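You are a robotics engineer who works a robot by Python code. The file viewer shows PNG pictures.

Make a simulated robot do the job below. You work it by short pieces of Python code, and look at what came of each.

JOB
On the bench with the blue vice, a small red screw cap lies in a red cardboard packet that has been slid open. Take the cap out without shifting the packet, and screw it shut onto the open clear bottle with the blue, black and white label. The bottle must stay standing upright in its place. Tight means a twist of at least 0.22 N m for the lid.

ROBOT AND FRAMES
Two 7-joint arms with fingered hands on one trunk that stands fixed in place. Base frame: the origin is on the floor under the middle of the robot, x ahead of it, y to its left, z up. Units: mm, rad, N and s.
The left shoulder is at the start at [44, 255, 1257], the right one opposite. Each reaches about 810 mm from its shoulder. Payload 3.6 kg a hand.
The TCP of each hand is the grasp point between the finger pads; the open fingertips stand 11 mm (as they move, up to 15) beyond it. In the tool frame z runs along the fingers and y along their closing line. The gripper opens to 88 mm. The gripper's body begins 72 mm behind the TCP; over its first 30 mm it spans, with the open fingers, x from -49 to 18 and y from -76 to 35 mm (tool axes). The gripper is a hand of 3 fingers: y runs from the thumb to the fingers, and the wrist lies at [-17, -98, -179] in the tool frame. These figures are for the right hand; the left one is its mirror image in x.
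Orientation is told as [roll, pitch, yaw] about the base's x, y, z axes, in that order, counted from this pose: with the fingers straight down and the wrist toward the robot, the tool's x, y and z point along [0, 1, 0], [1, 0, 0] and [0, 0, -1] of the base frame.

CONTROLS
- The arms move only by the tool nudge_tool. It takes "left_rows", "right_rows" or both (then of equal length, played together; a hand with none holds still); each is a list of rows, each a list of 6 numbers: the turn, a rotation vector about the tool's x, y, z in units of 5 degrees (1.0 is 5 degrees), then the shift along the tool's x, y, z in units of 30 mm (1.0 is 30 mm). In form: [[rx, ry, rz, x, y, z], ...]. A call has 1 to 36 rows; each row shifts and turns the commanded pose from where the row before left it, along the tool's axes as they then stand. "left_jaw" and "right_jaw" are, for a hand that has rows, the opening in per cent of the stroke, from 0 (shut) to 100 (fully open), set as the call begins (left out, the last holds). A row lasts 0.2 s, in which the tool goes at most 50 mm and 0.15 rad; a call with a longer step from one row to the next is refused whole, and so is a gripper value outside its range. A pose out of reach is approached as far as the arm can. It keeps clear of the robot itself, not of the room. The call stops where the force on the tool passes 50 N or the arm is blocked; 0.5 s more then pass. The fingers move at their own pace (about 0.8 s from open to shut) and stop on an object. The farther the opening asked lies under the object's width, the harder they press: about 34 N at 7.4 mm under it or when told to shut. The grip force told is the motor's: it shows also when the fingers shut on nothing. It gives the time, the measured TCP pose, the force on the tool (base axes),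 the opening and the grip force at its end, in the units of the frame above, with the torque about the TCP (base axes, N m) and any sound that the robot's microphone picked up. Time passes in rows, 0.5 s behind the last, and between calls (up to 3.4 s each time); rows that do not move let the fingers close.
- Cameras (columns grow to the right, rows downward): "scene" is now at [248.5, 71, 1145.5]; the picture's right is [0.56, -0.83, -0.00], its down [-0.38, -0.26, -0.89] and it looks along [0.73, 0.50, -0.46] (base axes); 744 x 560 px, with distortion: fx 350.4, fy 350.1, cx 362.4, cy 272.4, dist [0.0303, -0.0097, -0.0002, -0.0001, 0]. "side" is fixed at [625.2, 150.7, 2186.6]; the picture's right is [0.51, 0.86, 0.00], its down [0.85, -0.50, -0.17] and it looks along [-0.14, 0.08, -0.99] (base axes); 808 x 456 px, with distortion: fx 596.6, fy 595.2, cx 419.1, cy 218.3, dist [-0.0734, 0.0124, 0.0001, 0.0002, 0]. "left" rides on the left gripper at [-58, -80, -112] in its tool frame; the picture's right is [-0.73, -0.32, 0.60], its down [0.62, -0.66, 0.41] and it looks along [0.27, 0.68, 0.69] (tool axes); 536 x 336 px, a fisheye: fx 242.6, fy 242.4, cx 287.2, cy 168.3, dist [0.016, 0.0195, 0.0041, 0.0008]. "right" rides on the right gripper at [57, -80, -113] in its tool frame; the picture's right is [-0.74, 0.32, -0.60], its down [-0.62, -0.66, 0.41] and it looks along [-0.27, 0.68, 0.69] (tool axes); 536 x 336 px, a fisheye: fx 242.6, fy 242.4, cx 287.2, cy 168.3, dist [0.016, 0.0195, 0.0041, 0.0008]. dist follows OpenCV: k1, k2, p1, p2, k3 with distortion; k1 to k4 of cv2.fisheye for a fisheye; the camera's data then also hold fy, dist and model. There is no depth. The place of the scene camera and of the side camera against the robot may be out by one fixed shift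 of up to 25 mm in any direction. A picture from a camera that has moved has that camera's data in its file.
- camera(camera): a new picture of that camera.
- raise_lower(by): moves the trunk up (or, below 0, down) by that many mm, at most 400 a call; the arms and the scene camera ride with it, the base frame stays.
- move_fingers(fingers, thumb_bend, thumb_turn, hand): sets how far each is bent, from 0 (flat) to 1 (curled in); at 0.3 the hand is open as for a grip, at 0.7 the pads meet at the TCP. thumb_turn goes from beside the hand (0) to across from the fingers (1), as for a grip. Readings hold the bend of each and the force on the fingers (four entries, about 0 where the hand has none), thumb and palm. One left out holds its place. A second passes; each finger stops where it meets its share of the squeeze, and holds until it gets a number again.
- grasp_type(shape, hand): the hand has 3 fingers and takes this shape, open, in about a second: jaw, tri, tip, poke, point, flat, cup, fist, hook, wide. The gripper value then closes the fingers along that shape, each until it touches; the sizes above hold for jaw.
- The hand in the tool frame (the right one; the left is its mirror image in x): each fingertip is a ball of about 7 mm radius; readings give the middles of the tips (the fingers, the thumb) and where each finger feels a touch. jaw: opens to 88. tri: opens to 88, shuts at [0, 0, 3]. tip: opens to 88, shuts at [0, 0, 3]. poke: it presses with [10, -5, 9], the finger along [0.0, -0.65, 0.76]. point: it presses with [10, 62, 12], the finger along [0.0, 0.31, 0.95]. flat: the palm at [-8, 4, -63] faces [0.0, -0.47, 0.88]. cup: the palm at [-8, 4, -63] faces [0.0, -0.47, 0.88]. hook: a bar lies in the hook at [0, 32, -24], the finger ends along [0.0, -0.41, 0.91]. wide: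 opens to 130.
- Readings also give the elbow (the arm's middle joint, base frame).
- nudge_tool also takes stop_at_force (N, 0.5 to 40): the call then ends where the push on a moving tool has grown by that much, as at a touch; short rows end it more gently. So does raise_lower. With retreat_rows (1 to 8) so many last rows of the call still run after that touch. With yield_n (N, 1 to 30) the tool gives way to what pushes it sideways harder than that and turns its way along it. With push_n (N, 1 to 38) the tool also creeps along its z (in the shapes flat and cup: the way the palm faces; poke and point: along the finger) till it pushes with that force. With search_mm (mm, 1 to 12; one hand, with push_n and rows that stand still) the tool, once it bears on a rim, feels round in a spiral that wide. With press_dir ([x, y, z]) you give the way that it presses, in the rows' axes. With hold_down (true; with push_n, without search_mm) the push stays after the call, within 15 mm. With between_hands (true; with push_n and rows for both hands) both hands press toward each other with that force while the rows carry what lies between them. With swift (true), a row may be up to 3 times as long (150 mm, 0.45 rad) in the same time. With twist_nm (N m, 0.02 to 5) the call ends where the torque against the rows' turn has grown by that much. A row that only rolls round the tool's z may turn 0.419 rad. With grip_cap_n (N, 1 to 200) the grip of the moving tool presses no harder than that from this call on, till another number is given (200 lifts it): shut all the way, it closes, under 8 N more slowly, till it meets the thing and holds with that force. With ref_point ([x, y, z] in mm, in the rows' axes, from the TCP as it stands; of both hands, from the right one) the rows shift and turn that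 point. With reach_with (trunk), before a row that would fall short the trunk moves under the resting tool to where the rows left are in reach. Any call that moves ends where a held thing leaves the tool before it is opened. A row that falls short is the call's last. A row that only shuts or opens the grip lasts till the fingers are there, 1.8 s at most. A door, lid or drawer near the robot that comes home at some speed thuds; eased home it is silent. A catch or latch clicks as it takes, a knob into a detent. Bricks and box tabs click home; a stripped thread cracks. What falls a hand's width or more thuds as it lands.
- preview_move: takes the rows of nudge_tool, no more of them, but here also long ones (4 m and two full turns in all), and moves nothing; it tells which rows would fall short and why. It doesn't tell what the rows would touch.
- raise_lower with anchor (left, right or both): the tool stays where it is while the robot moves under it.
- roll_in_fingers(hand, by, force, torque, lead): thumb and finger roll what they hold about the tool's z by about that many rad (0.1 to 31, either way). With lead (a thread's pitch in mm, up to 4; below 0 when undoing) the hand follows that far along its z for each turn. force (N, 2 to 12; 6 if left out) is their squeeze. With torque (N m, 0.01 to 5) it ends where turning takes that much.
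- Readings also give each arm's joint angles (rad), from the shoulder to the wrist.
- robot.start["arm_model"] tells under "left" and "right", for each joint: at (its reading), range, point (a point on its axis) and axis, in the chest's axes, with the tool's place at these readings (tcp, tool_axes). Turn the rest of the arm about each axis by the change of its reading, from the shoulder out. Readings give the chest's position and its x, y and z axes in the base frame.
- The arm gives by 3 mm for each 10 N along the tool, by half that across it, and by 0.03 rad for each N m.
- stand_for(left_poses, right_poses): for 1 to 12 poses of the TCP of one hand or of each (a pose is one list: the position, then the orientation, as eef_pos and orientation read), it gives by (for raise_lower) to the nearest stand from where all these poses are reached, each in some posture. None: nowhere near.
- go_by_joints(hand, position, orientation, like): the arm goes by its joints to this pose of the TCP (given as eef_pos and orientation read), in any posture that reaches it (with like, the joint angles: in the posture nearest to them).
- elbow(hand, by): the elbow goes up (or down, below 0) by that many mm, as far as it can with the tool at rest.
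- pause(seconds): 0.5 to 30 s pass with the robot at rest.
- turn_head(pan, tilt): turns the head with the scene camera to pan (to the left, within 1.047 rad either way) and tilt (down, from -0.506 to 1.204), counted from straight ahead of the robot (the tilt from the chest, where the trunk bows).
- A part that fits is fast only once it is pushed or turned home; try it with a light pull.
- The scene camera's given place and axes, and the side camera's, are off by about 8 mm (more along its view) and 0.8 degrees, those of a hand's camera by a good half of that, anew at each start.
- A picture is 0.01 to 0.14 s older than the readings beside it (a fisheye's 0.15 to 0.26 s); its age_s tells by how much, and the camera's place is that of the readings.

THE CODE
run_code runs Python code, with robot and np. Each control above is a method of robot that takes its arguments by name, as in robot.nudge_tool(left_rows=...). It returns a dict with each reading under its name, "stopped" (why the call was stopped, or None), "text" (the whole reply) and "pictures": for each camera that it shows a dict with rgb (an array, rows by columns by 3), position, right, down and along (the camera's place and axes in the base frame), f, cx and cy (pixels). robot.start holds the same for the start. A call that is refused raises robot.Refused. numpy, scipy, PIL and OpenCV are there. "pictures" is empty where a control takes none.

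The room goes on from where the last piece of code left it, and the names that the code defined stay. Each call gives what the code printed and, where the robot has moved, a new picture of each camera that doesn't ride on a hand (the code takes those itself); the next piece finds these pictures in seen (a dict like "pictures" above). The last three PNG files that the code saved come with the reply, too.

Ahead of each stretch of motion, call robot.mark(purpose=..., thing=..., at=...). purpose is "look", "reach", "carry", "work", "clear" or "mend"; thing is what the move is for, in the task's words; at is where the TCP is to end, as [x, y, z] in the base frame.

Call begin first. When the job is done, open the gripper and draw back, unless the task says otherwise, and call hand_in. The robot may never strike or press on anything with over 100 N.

Request:
begin()

```text
The code runs in /workdir/runs/start0.
t: 0.0
left_eef_pos: [326.9, 426.6, 1237.2]
left_orientation: [-0.002, 0.003, 0.001]
left_ft_force: [0.1, 0.2, -0.6]
left_torque: [-0.01, 0.02, -0.01]
left_finger_gap: 87.7
left_grip_force: 0.0
left_shape: jaw
left_bend: [0.3, 0.3, 0.97]
left_finger forces: [0.0, 0.0, 0.0, 0.0, 0.0, 0.0]
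left_fingertips: [[-10.1, 50.6, 3.3], [10.4, 50.6, 3.3], [-0.3, -51.3, 1.7]]
left_joint angles: [0.206, 1.326, 0.712, 2.278, 1.531, -1.857, 0.56]
left_elbow: [70.1, 562.3, 1205.0]
right_eef_pos: [472.5, 37.7, 1277.2]
right_orientation: [-0.002, 0.002, 0.001]
right_ft_force: [-0.7, -0.8, 0.6]
right_torque: [-0.01, -0.02, -0.01]
right_finger_gap: 87.7
right_grip_force: 0.1
right_shape: jaw
right_bend: [0.3, 0.3, 0.97]
right_finger forces: [0.0, 0.0, 0.0, 0.1, 0.0, 0.1]
right_fingertips: [[10.0, 51.6, 2.4], [-9.5, 51.2, 2.4], [-0.6, -50.5, 0.6]]
right_joint angles: [2.108, 0.112, -1.482, 1.539, -1.745, 1.634, -1.728]
right_elbow: [321.6, -260.5, 1404.6]
trunk travel left (down, up): [-400.0, 357.0]
chest position: [27.2, 0.9, 1258.8]
chest axes: [[0.9978, -0.0001, -0.0656], [0.0, 1.0, -0.0014], [0.0656, 0.0014, 0.9978]]
head pan, tilt: [0.599, 0.471]
at 0 s; pictures: scene, side
```

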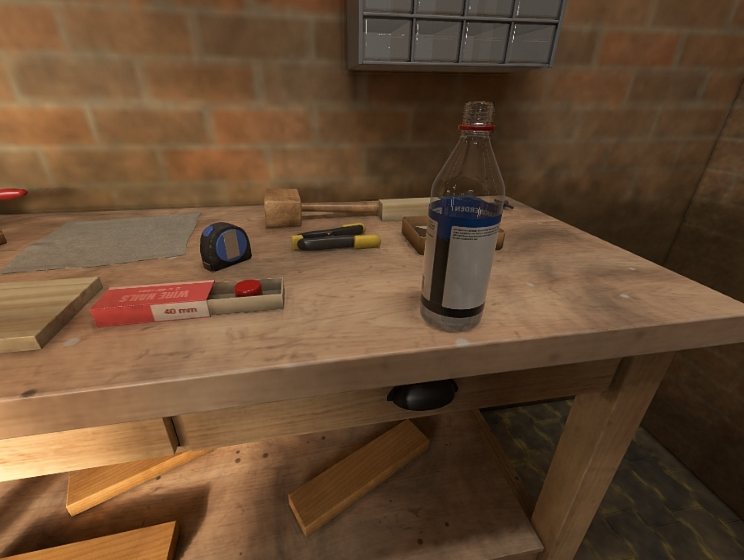

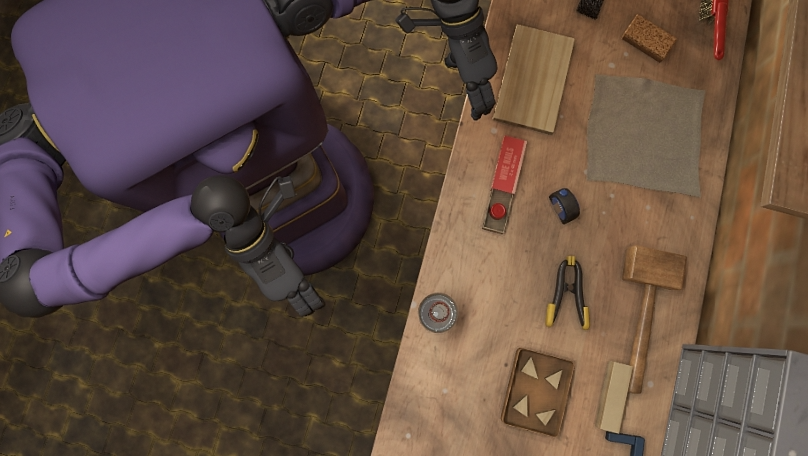

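```python
import pprint
s=robot.start
for k,v in s.items():
    if k not in('pictures','text'):
        print(k, v)
for k,p in s['pictures'].items():
    print(k,{a:(b if a!='rgb' else b.shape) for a,b in p.items()})
from PIL import Image
def crop(rgb,box,sc,name):
    im=Image.fromarray(rgb).crop(box); im=im.resize((int(im.width*sc),int(im.height*sc)),Image.BICUBIC); im.save(name)
crop(s['pictures']['scene']['rgb'],(70,240,310,350),5,'a.png')
crop(s['pictures']['scene']['rgb'],(400,80,540,350),4,'b.png')
crop(s['pictures']['side']['rgb'],(400,120,600,350),4,'c.png')
```

```text
stopped None
t 0.0
left_eef_pos [326.9, 426.6, 1237.2]
left_orientation [-0.002, 0.003, 0.001]
left_ft_force [0.1, 0.2, -0.6]
left_torque [-0.01, 0.02, -0.01]
left_finger_gap 87.7
left_grip_force 0.0
left_shape jaw
left_bend [0.3, 0.3, 0.97]
left_finger forces [0.0, 0.0, 0.0, 0.0, 0.0, 0.0]
left_fingertips [[-10.1, 50.6, 3.3], [10.4, 50.6, 3.3], [-0.3, -51.3, 1.7]]
left_joint angles [0.206, 1.326, 0.712, 2.278, 1.531, -1.857, 0.56]
left_elbow [70.1, 562.3, 1205.0]
right_eef_pos [472.5, 37.7, 1277.2]
right_orientation [-0.002, 0.002, 0.001]
right_ft_force [-0.7, -0.8, 0.6]
right_torque [-0.01, -0.02, -0.01]
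right_finger_gap 87.7
right_grip_force 0.1
right_shape jaw
right_bend [0.3, 0.3, 0.97]
right_finger forces [0.0, 0.0, 0.0, 0.1, 0.0, 0.1]
right_fingertips [[10.0, 51.6, 2.4], [-9.5, 51.2, 2.4], [-0.6, -50.5, 0.6]]
right_joint angles [2.108, 0.112, -1.482, 1.539, -1.745, 1.634, -1.728]
right_elbow [321.6, -260.5, 1404.6]
trunk travel left (down, up) [-400.0, 357.0]
chest position [27.2, 0.9, 1258.8]
chest axes [[0.9978, -0.0001, -0.0656], [0.0, 1.0, -0.0014], [0.0656, 0.0014, 0.9978]]
head pan, tilt [0.599, 0.471]
arm_model {'left': {'at': [0.20595, 1.3268, 0.71244, 2.27783, 1.53118, -1.85633, 0.56043], 'range': [[-1.15192, 2.96706], [-0.40143, 2.56563], [-2.56563, 2.56563], [0.03491, 2.51327], [-2.86234, 2.86234], [-2.00713, 2.00713], [-3.00197, 3.00197]], 'point': [[16.8, 184.8, 1.0], [16.8, 252.9, 1.0], [21.5, 343.7, -21.0], [50.2, 560.3, -49.6], [102.5, 537.7, 28.4], [186.8, 437.5, 174.1], [222.8, 437.6, 132.5]], 'axis': [[0.0001, -1.0, -0.0014], [0.9783, -0.0002, 0.207], [-0.0499, -0.9707, 0.2351], [0.7915, -0.182, -0.5834], [-0.4307, 0.5113, -0.7437], [-0.402, -0.8465, -0.3492], [-0.654, -0.0015, 0.7565]], 'slides': [False, False, False, False, False, False, False], 'tcp': [296.4, 421.1, 2.1], 'tool_axes': [[-0.0001, 1.0, 0.0019], [0.9978, 0.0, 0.067], [0.067, 0.0019, -0.9978]]}, 'right': {'at': [2.10783, 0.11205, -1.48109, 1.53886, -1.7455, 1.63415, -1.7277], 'range': [[-1.15192, 2.96706], [-0.40143, 2.56563], [-2.56563, 2.56563], [0.03491, 2.51327], [-2.86234, 2.86234], [-2.00713, 2.00713], [-3.00197, 3.00197]], 'point': [[16.9, -188.3, 0.4], [16.9, -256.4, 0.3], [96.7, -266.9, 48.1], [284.3, -262.6, 163.5], [316.2, -175.9, 192.3], [331.2, 17.1, 222.0], [367.1, 17.1, 180.4]], 'axis': [[0.0001, -1.0, -0.0014], [0.5137, 0.0012, -0.858], [0.8526, -0.1124, 0.5104], [-0.5203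, -0.0903, 0.8492], [0.0765, 0.9855, 0.1517], [-0.7472, 0.1574, -0.6457], [0.654, 0.0014, -0.7565]], 'slides': [False, False, False, False, False, False, False], 'tcp': [440.8, 34.1, 50.0], 'tool_axes': [[-0.0001, 1.0, 0.0018], [0.9978, 0.0, 0.067], [0.067, 0.0018, -0.9977]]}}
scene {'position': array([ 248.5,   71. , 1145.5]), 'right': array([ 5.632e-01, -8.263e-01, -2.000e-04]), 'down': array([-0.3778, -0.2572, -0.8895]), 'along': array([ 0.7349,  0.501 , -0.457 ]), 'f': 350.4, 'cx': 362.4, 'cy': 272.4, 'fy': 350.1, 'dist': array([ 0.0303, -0.0097, -0.0002, -0.0001,  0.    ]), 'model': 'radial', 'age_s': 0.044, 'rgb': (560, 744, 3)}
right {'position': array([ 394.4,   95. , 1389.1]), 'right': array([ 0.3196, -0.734 ,  0.5992]), 'down': array([-0.6647, -0.6244, -0.4103]), 'along': array([ 0.6753, -0.2671, -0.6875]), 'f': 242.6, 'cx': 287.2, 'cy': 168.3, 'fy': 242.4, 'dist': array([0.016 , 0.0195, 0.0041, 0.0008]), 'model': 'fisheye', 'age_s': 0.197, 'rgb': (336, 536, 3)}
left {'position': array([ 246.2,  368.5, 1352.2]), 'right': array([-0.3192, -0.7361, -0.5968]), 'down': array([-0.6665,  0.6222, -0.4106]), 'along': array([ 0.6736,  0.2667, -0.6893]), 'f': 242.6, 'cx': 287.2, 'cy': 168.3, 'fy': 242.4, 'dist': array([0.016 , 0.0195, 0.0041, 0.0008]), 'model': 'fisheye', 'age_s': 0.251, 'rgb': (336, 536, 3)}
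side {'position': array([ 625.2,  150.7, 2186.6]), 'right': array([0.5061, 0.8625, 0.    ]), 'down': array([ 0.8506, -0.4991, -0.1655]), 'along': array([-0.1428,  0.0838, -0.9862]), 'f': 596.6, 'cx': 419.1, 'cy': 218.3, 'fy': 595.2, 'dist': array([-0.0734,  0.0124,  0.0001,  0.0002,  0.    ]), 'model': 'radial', 'age_s': 0.101, 'rgb': (456, 808, 3)}
at 0 s; pictures: a.png, b.png, c.png
```

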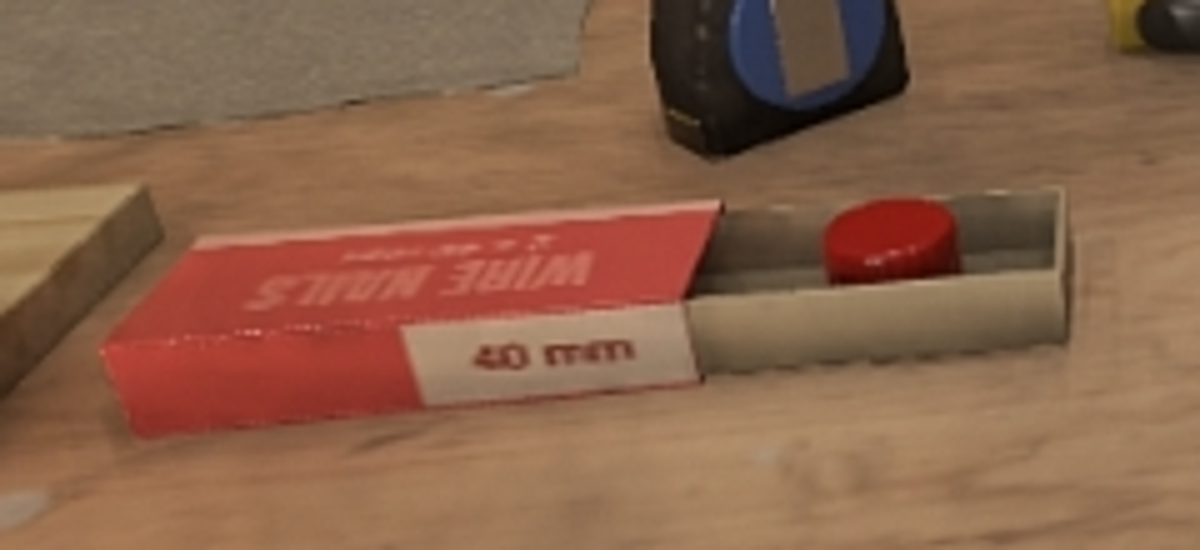

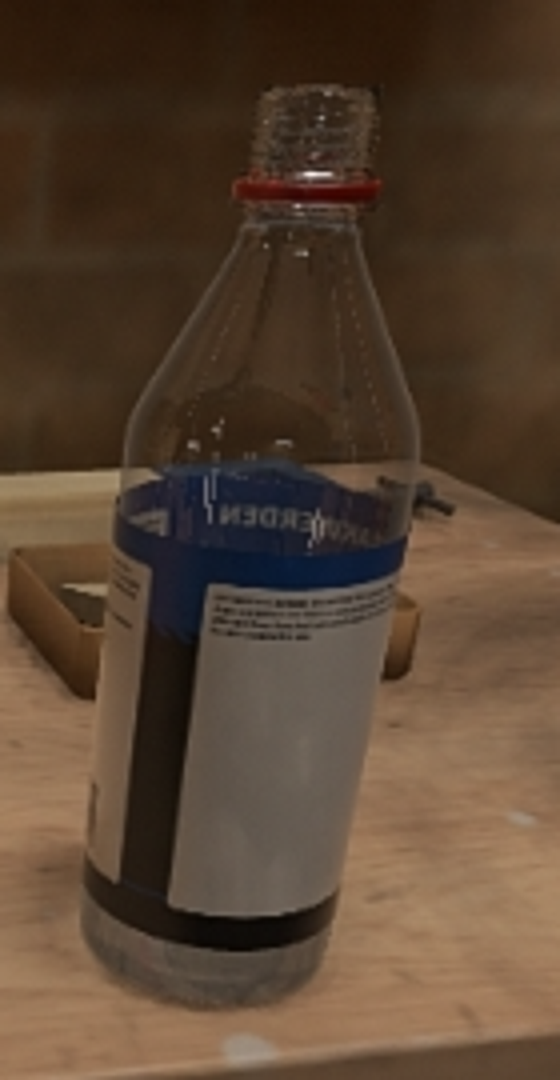

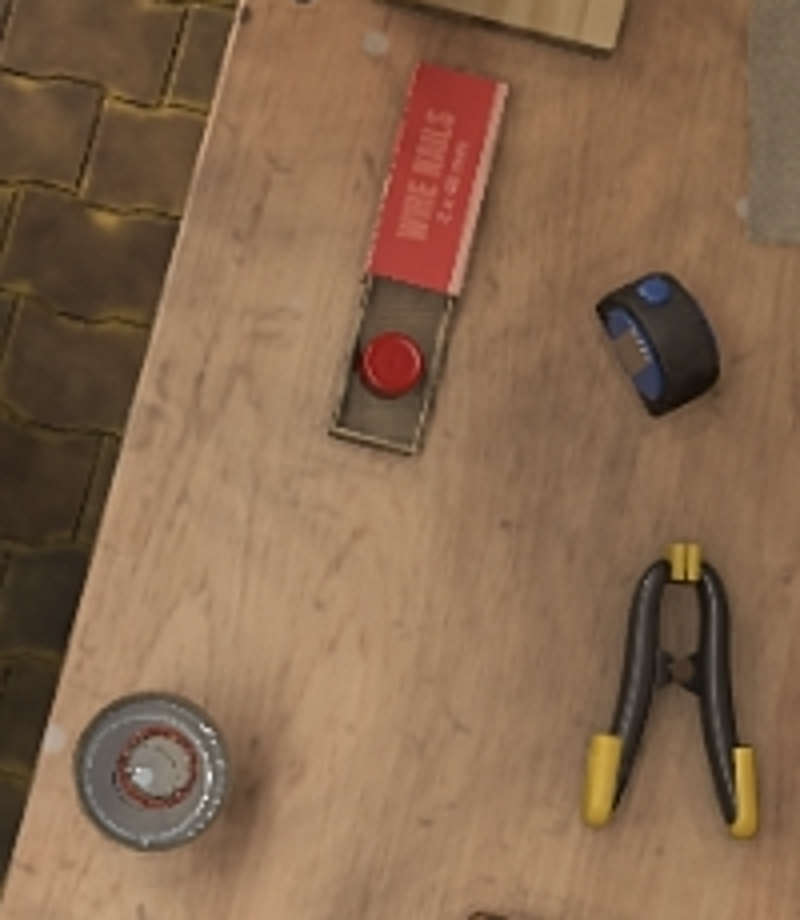

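```python
import cv2
from scipy.spatial.transform import Rotation as Rot
np.set_printoptions(precision=3,suppress=True)
def KD(p):
    return np.array([[p['f'],0,p['cx']],[0,p.get('fy',p['f']),p['cy']],[0,0,1.]]), np.array(p['dist'],float)
def Rc(p): return np.array([p['right'],p['down'],p['along']],float)
def ray(p,uv):
    K,D=KD(p); pt=np.array([[uv]],float)
    n=(cv2.fisheye.undistortPoints(pt,K,D) if p['model']=='fisheye' else cv2.undistortPoints(pt,K,D))[0,0]
    d=Rc(p).T@np.array([n[0],n[1],1]); return np.array(p['position'],float),d/np.linalg.norm(d)
def proj(p,X):
    K,D=KD(p); X=np.atleast_2d(np.array(X,float)); c=(X-p['position'])@Rc(p).T
    if p['model']=='fisheye': o=cv2.fisheye.projectPoints(c.reshape(-1,1,3),np.zeros(3),np.zeros(3),K,D)[0]
    else: o=cv2.projectPoints(c.reshape(-1,1,3),np.zeros(3),np.zeros(3),K,D)[0]
    return o.reshape(-1,2)
def tri(obs):
    A=np.zeros((3,3));b=np.zeros(3);rs=[ray(p,uv) for p,uv in obs]
    for o,d in rs:
        M=np.eye(3)-np.outer(d,d);A+=M;b+=M@o
    X=np.linalg.solve(A,b); return X,[float(np.linalg.norm(np.cross(X-o,d))) for o,d in rs]
def onz(p,uv,z):
    o,d=ray(p,uv); return o+d*(z-o[2])/d[2]
P0=s['pictures']; sc=P0['scene']; sd=P0['side']
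def cc(box,scl,xy): return (box[0]+(xy[0]+.5)/scl-.5, box[1]+(xy[1]+.5)/scl-.5)
A=lambda xy:cc((70,240),5,xy); B=lambda xy:cc((400,80),4,xy); C=lambda xy:cc((400,120),4,xy)
for n,a,c in [('cap top',A((891,226)),C((392,363))),('tray near end',A((1060,272)),C((331,432))),('tray far end',A((1063,189)),C((415,452))),('sleeve near',A((686,301)),C((367,274))),('sleeve far',A((722,201)),C((459,294))),('sl near2',A((103,347)),C((419,63))),('sl far2',A((196,238)),C((507,84))),('ring',B((307,187)),C((157,767))),('mouth',B((318,95)),C((160,767)))]:
    print(n,tri([(sc,a),(sd,c)]))
Image.fromarray(P0['left']['rgb']).resize((1340,840),Image.BICUBIC).save('a.png')
Image.fromarray(P0['right']['rgb']).resize((1340,840),Image.BICUBIC).save('b.png')
```

```text
cap top (array([505.716, 420.266, 916.08 ]), [8.729591548368063, 8.729591548368056])
tray near end (array([521.125, 373.785, 909.6  ]), [9.050186710113207, 9.050186710113529])
tray far end (array([553.907, 406.991, 909.828]), [8.595355568775341, 8.595355568775279])
sleeve near (array([455.298, 434.742, 913.779]), [9.405247108083959, 9.405247108083785])
sleeve far (array([490.987, 471.869, 914.682]), [8.786499029869825, 8.786499029869821])
sl near2 (array([366.204, 520.264, 918.146]), [10.456790715328887, 10.456790715329015])
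sl far2 (array([401.295, 556.256, 918.91 ]), [10.57201599816665, 10.572015998166693])
ring (array([ 632.03 ,  189.753, 1113.694]), [2.8804136734310126, 2.880413673431])
mouth (array([ 632.5  ,  190.299, 1134.41 ]), [3.006016079050919, 3.0060160790509483])
at 0 s; pictures: a.png, b.png
```

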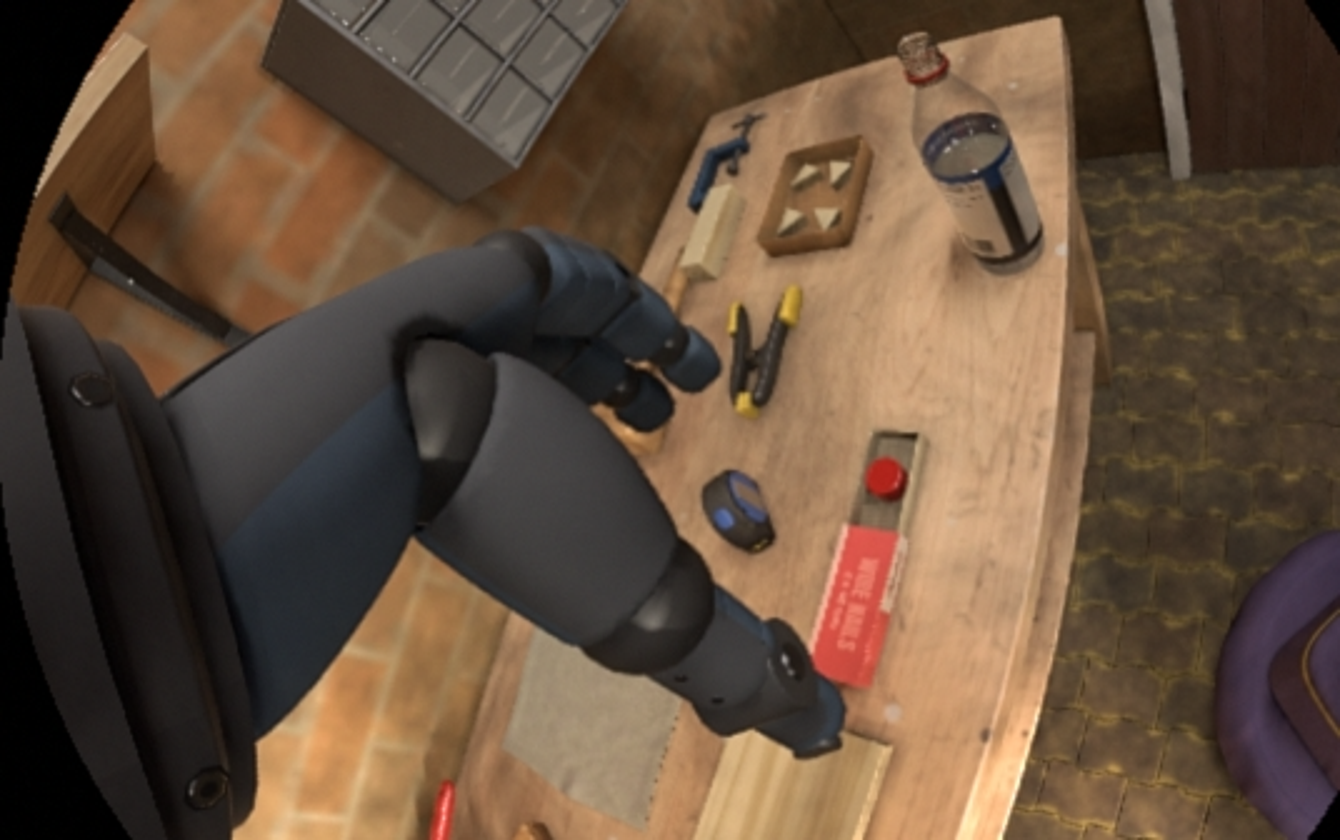

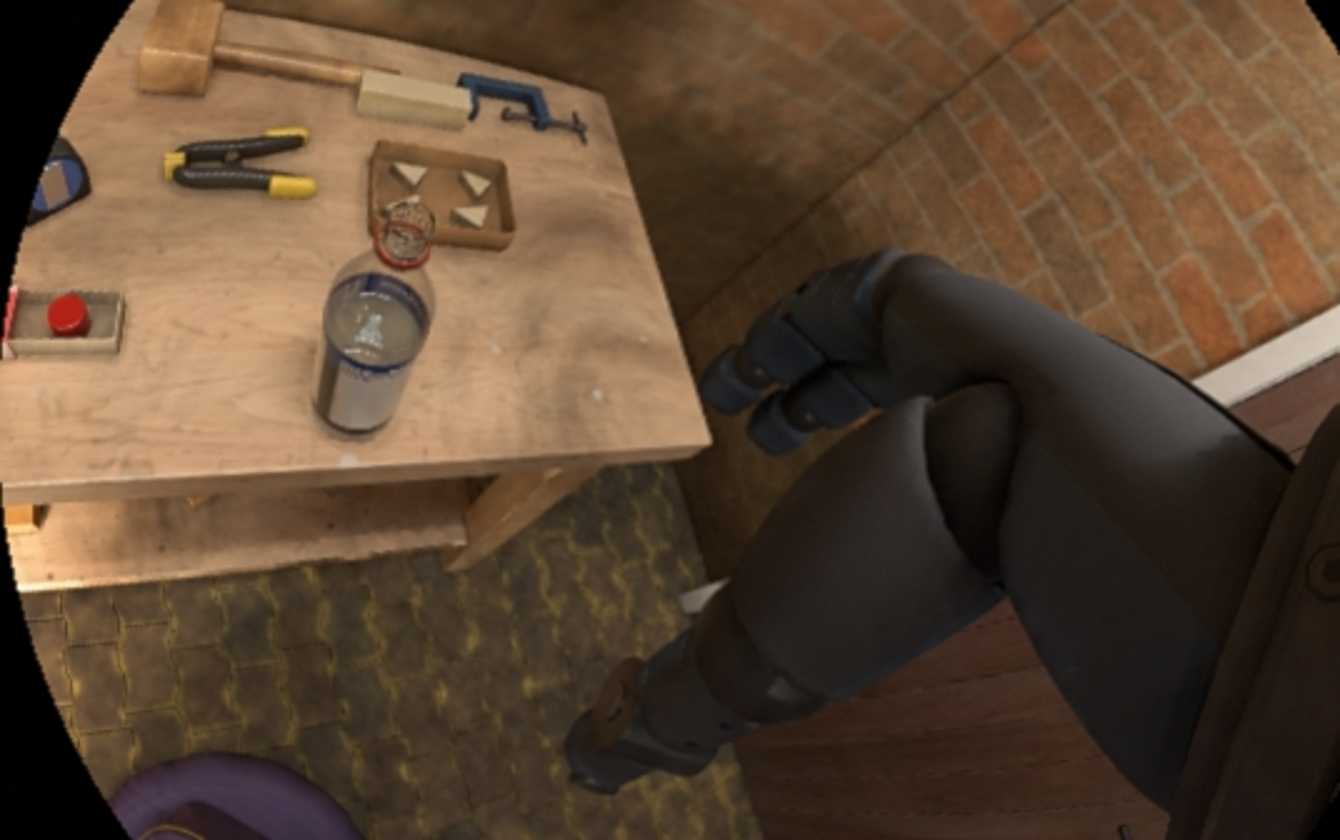

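```python
def shot(cam,n=1):
    ps=[robot.camera(camera=cam)['pictures'][cam] for i in range(n)]
    p=dict(ps[-1]); p['rgb']=np.mean([q['rgb'].astype(float) for q in ps],0).round().astype(np.uint8); return p
V0={c:shot(c,3) for c in ['scene','side','left','right']}
for c in V0: print(c,V0[c]['position'],V0[c]['along'])
from PIL import ImageDraw
def gcrop(p,box,scl,name=None,pts=None,grid=10,gain=1.0):
    rgb=np.clip(p['rgb'].astype(float)*gain,0,255).astype(np.uint8)
    im=Image.fromarray(rgb).crop(box); im=im.resize((int(im.width*scl),int(im.height*scl)),Image.BICUBIC)
    d=ImageDraw.Draw(im)
    f=lambda u,v:((u-box[0]+.5)*scl-.5,(v-box[1]+.5)*scl-.5)
    if grid:
        for u in range((box[0]//grid+1)*grid,box[2],grid):
            x,_=f(u,0); d.line([(x,0),(x,6)],fill=(0,255,255)); d.text((x-8,8),str(u),fill=(0,255,255))
        for v in range((box[1]//grid+1)*grid,box[3],grid):
            _,y=f(0,v); d.line([(0,y),(6,y)],fill=(0,255,255)); d.text((8,y-5),str(v),fill=(0,255,255))
    if pts is not None:
        for u,v in pts:
            x,y=f(u,v); d.ellipse([x-1.5,y-1.5,x+1.5,y+1.5],fill=(0,255,0))
    if name: im.save(name)
    return im
gcrop(V0['left'],(310,160,390,300),8,'a.png')
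gcrop(V0['left'],(340,0,440,120),8,'b.png')
gcrop(V0['right'],(0,50,220,200),6,'c.png')
```

```text
scene [ 248.5   71.  1145.5] [ 0.735  0.501 -0.457]
side [ 625.2  150.7 2186.6] [-0.143  0.084 -0.986]
left [ 246.2  368.5 1352.2] [ 0.674  0.267 -0.689]
right [ 394.4   95.  1389.1] [ 0.675 -0.267 -0.688]
at 0 s; pictures: a.png, b.png, c.png
```

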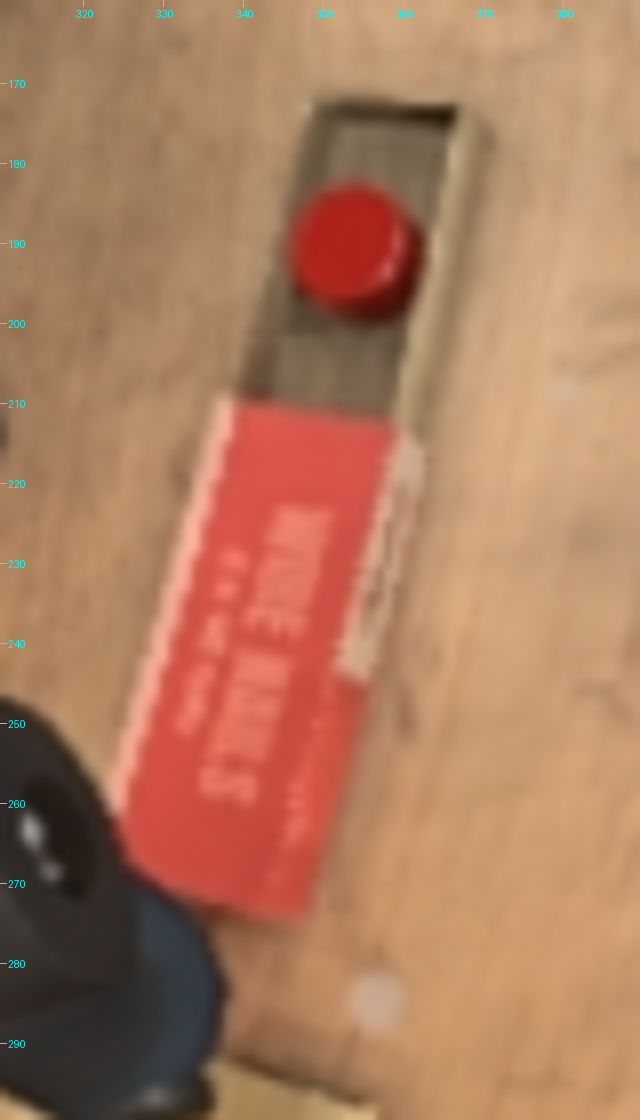

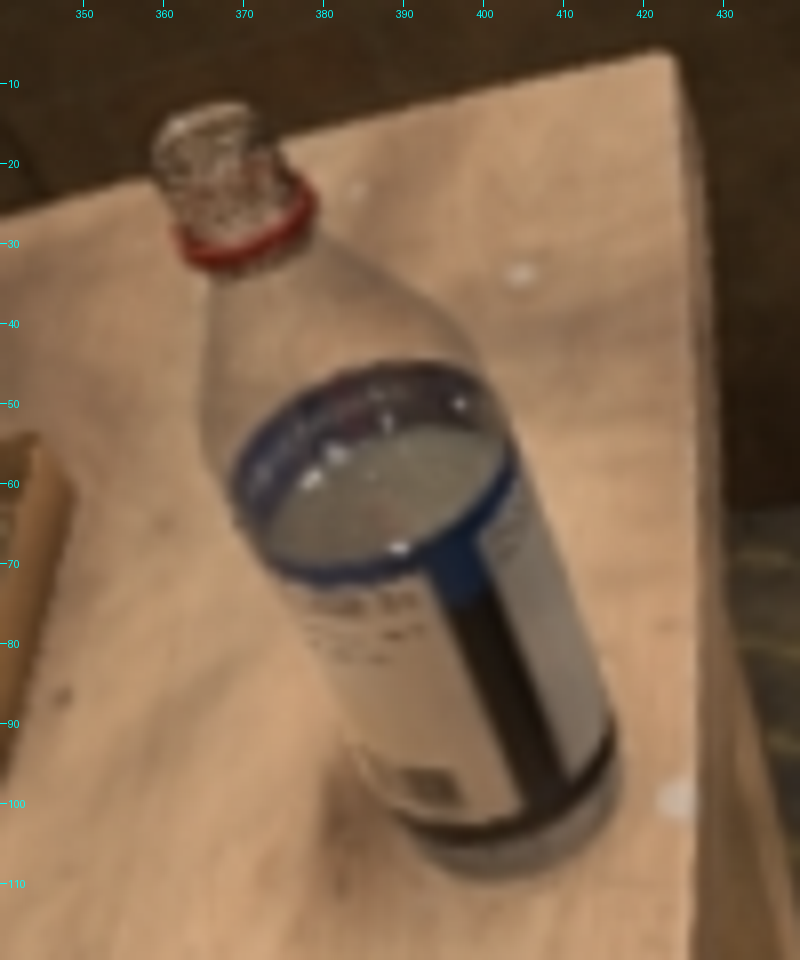

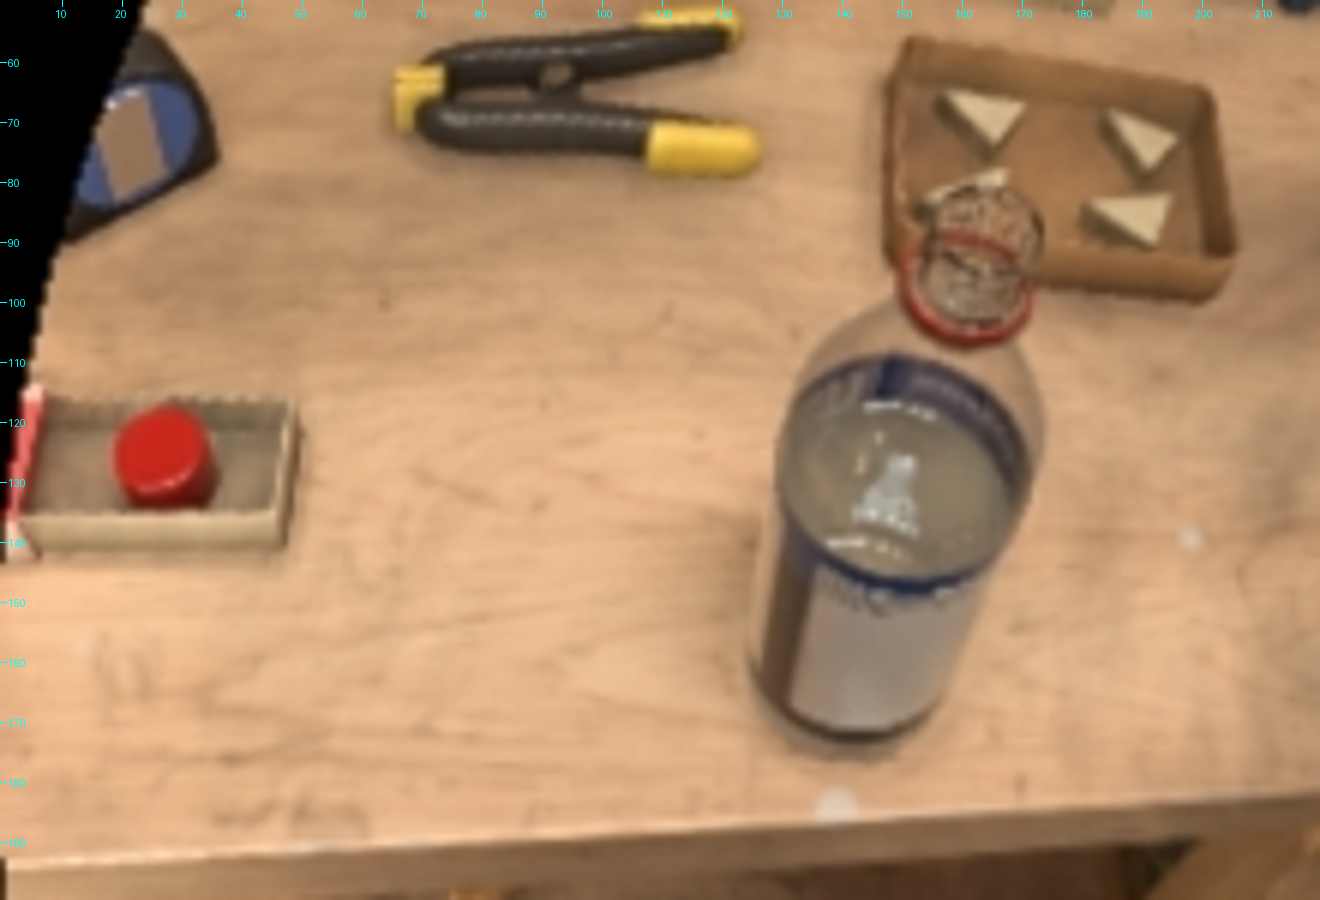

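```python
gcrop(V0['scene'],(40,170,400,370),4,'a.png',grid=20)
gcrop(V0['scene'],(380,170,744,370),4,'b.png',grid=20)
gcrop(V0['side'],(370,110,700,456),4,'c.png',grid=20)
```

```text
at 0 s; pictures: a.png, b.png, c.png
```

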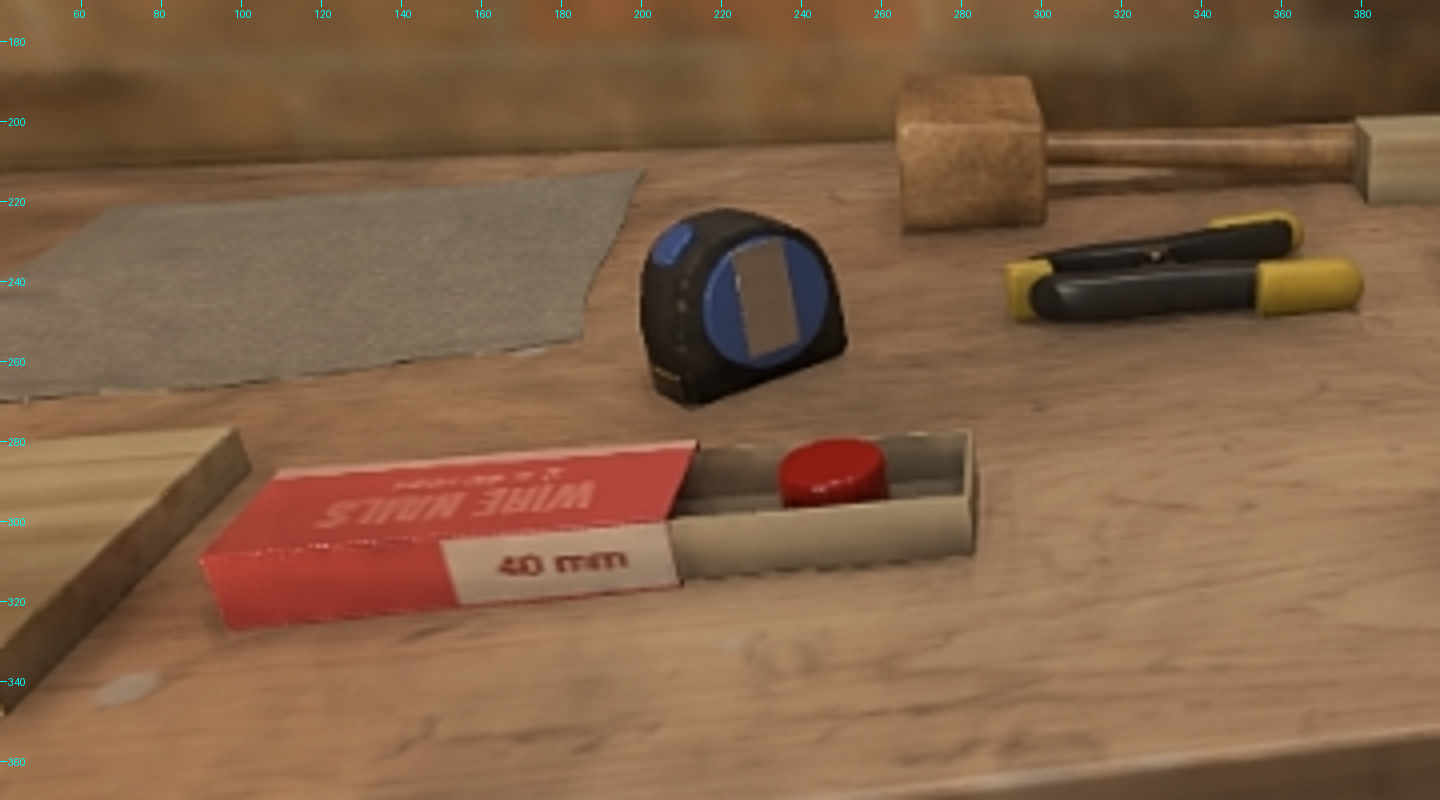

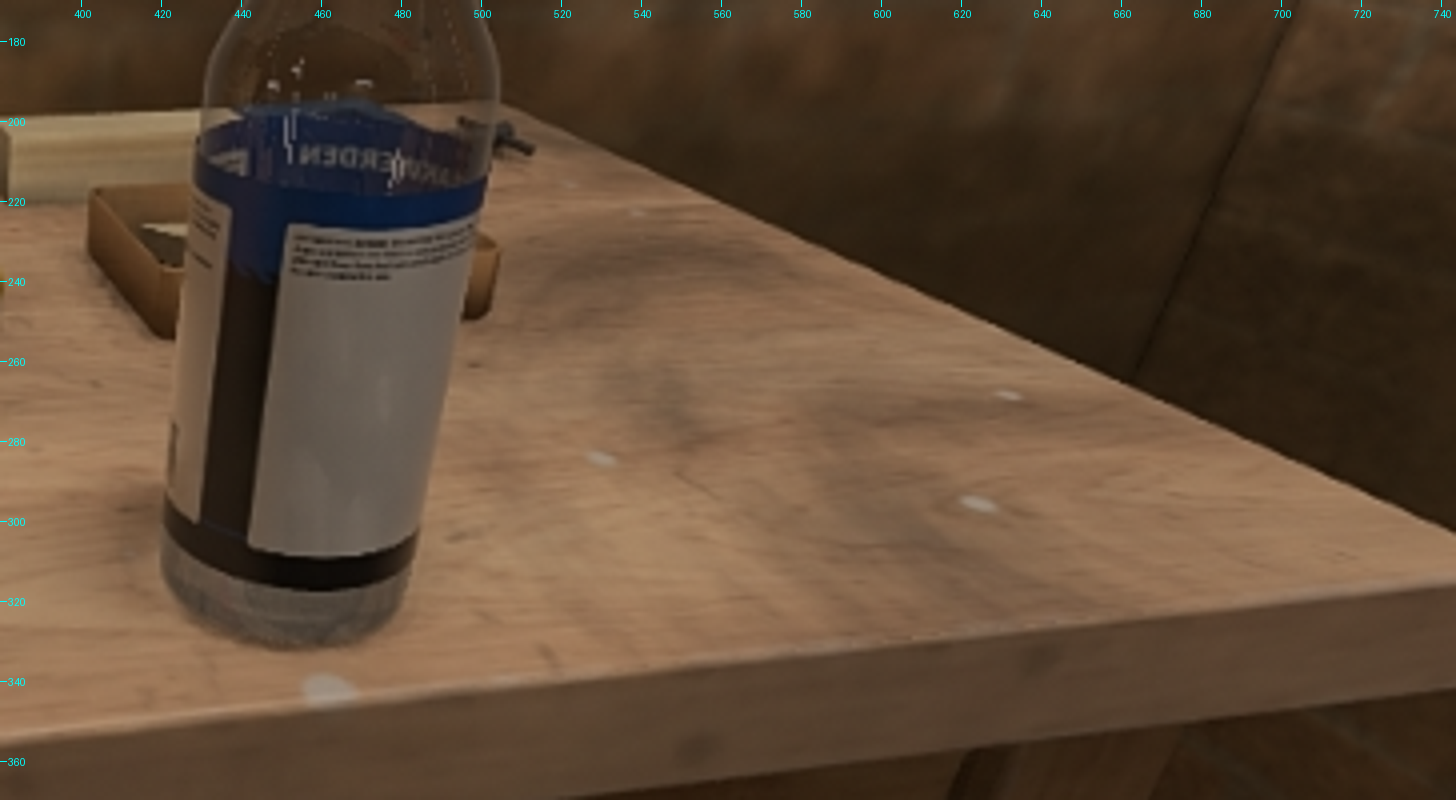

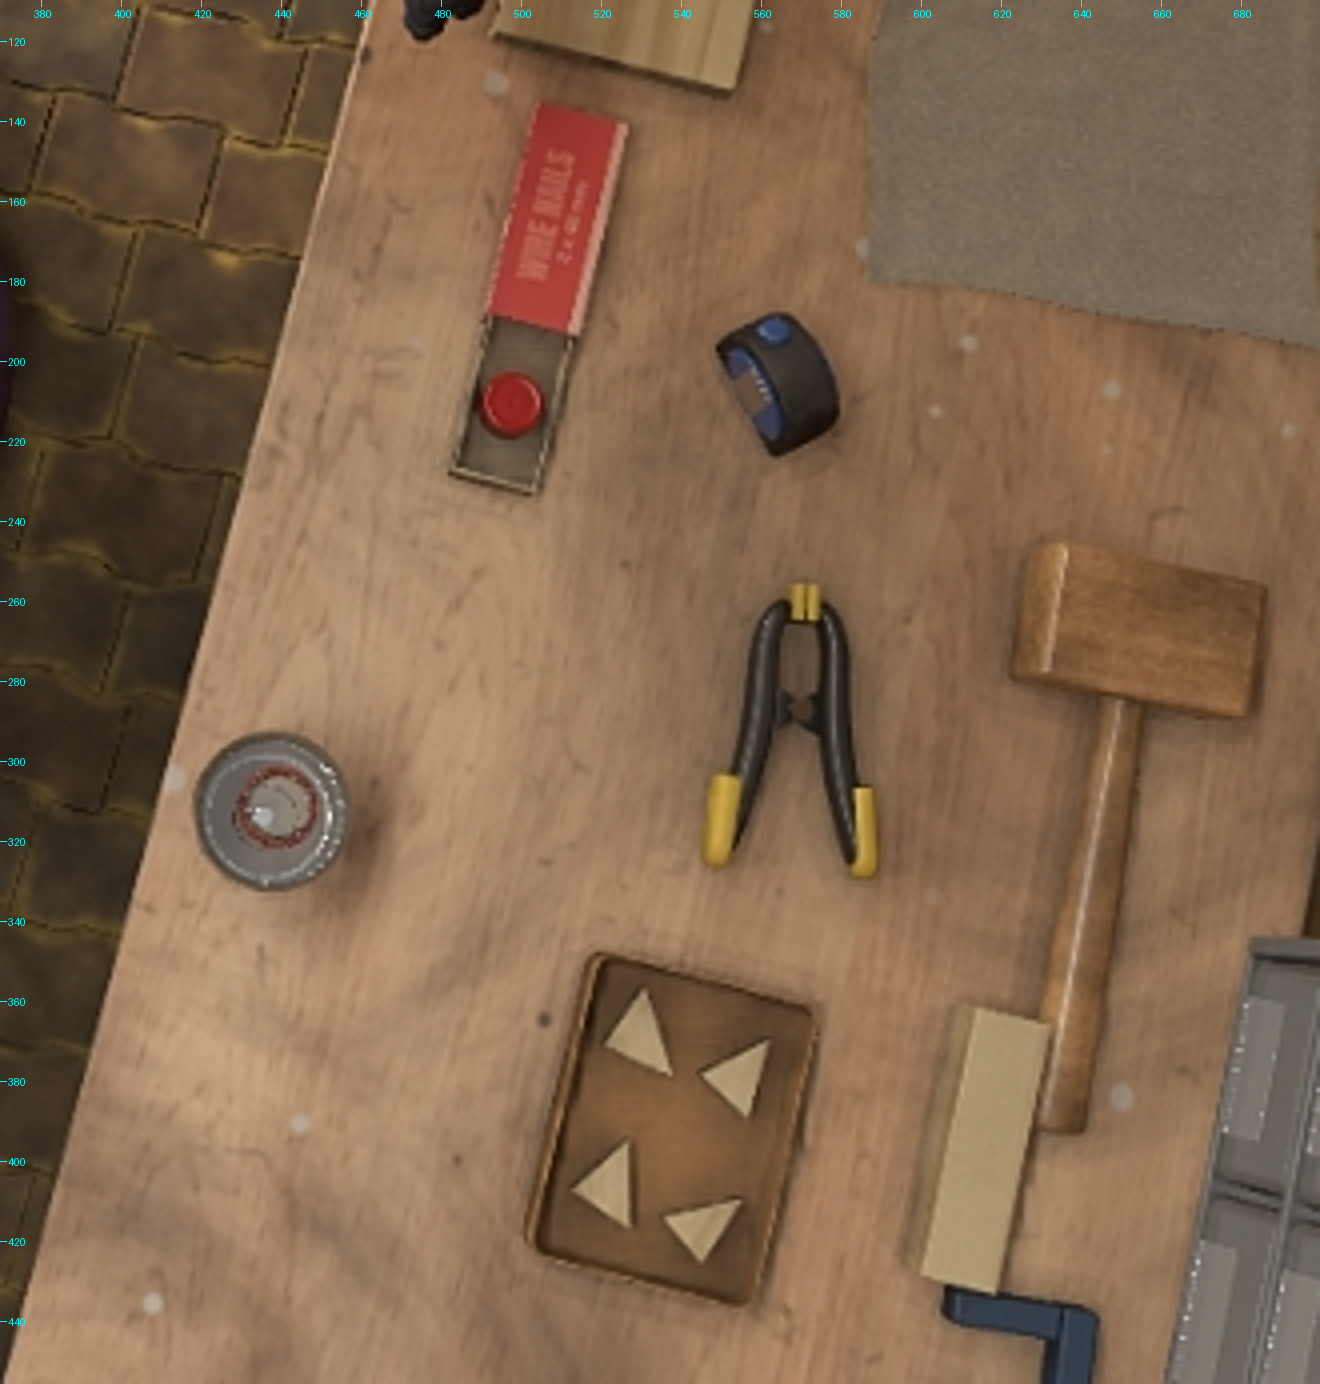

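```python
gcrop(V0['left'],(250,0,450,240),5,'a.png',grid=20)
gcrop(V0['right'],(40,0,300,200),5,'b.png',grid=20)
gcrop(V0['scene'],(440,85,520,165),10,'c.png',grid=10,gain=1.6)
```

```text
at 0 s; pictures: a.png, b.png, c.png
```

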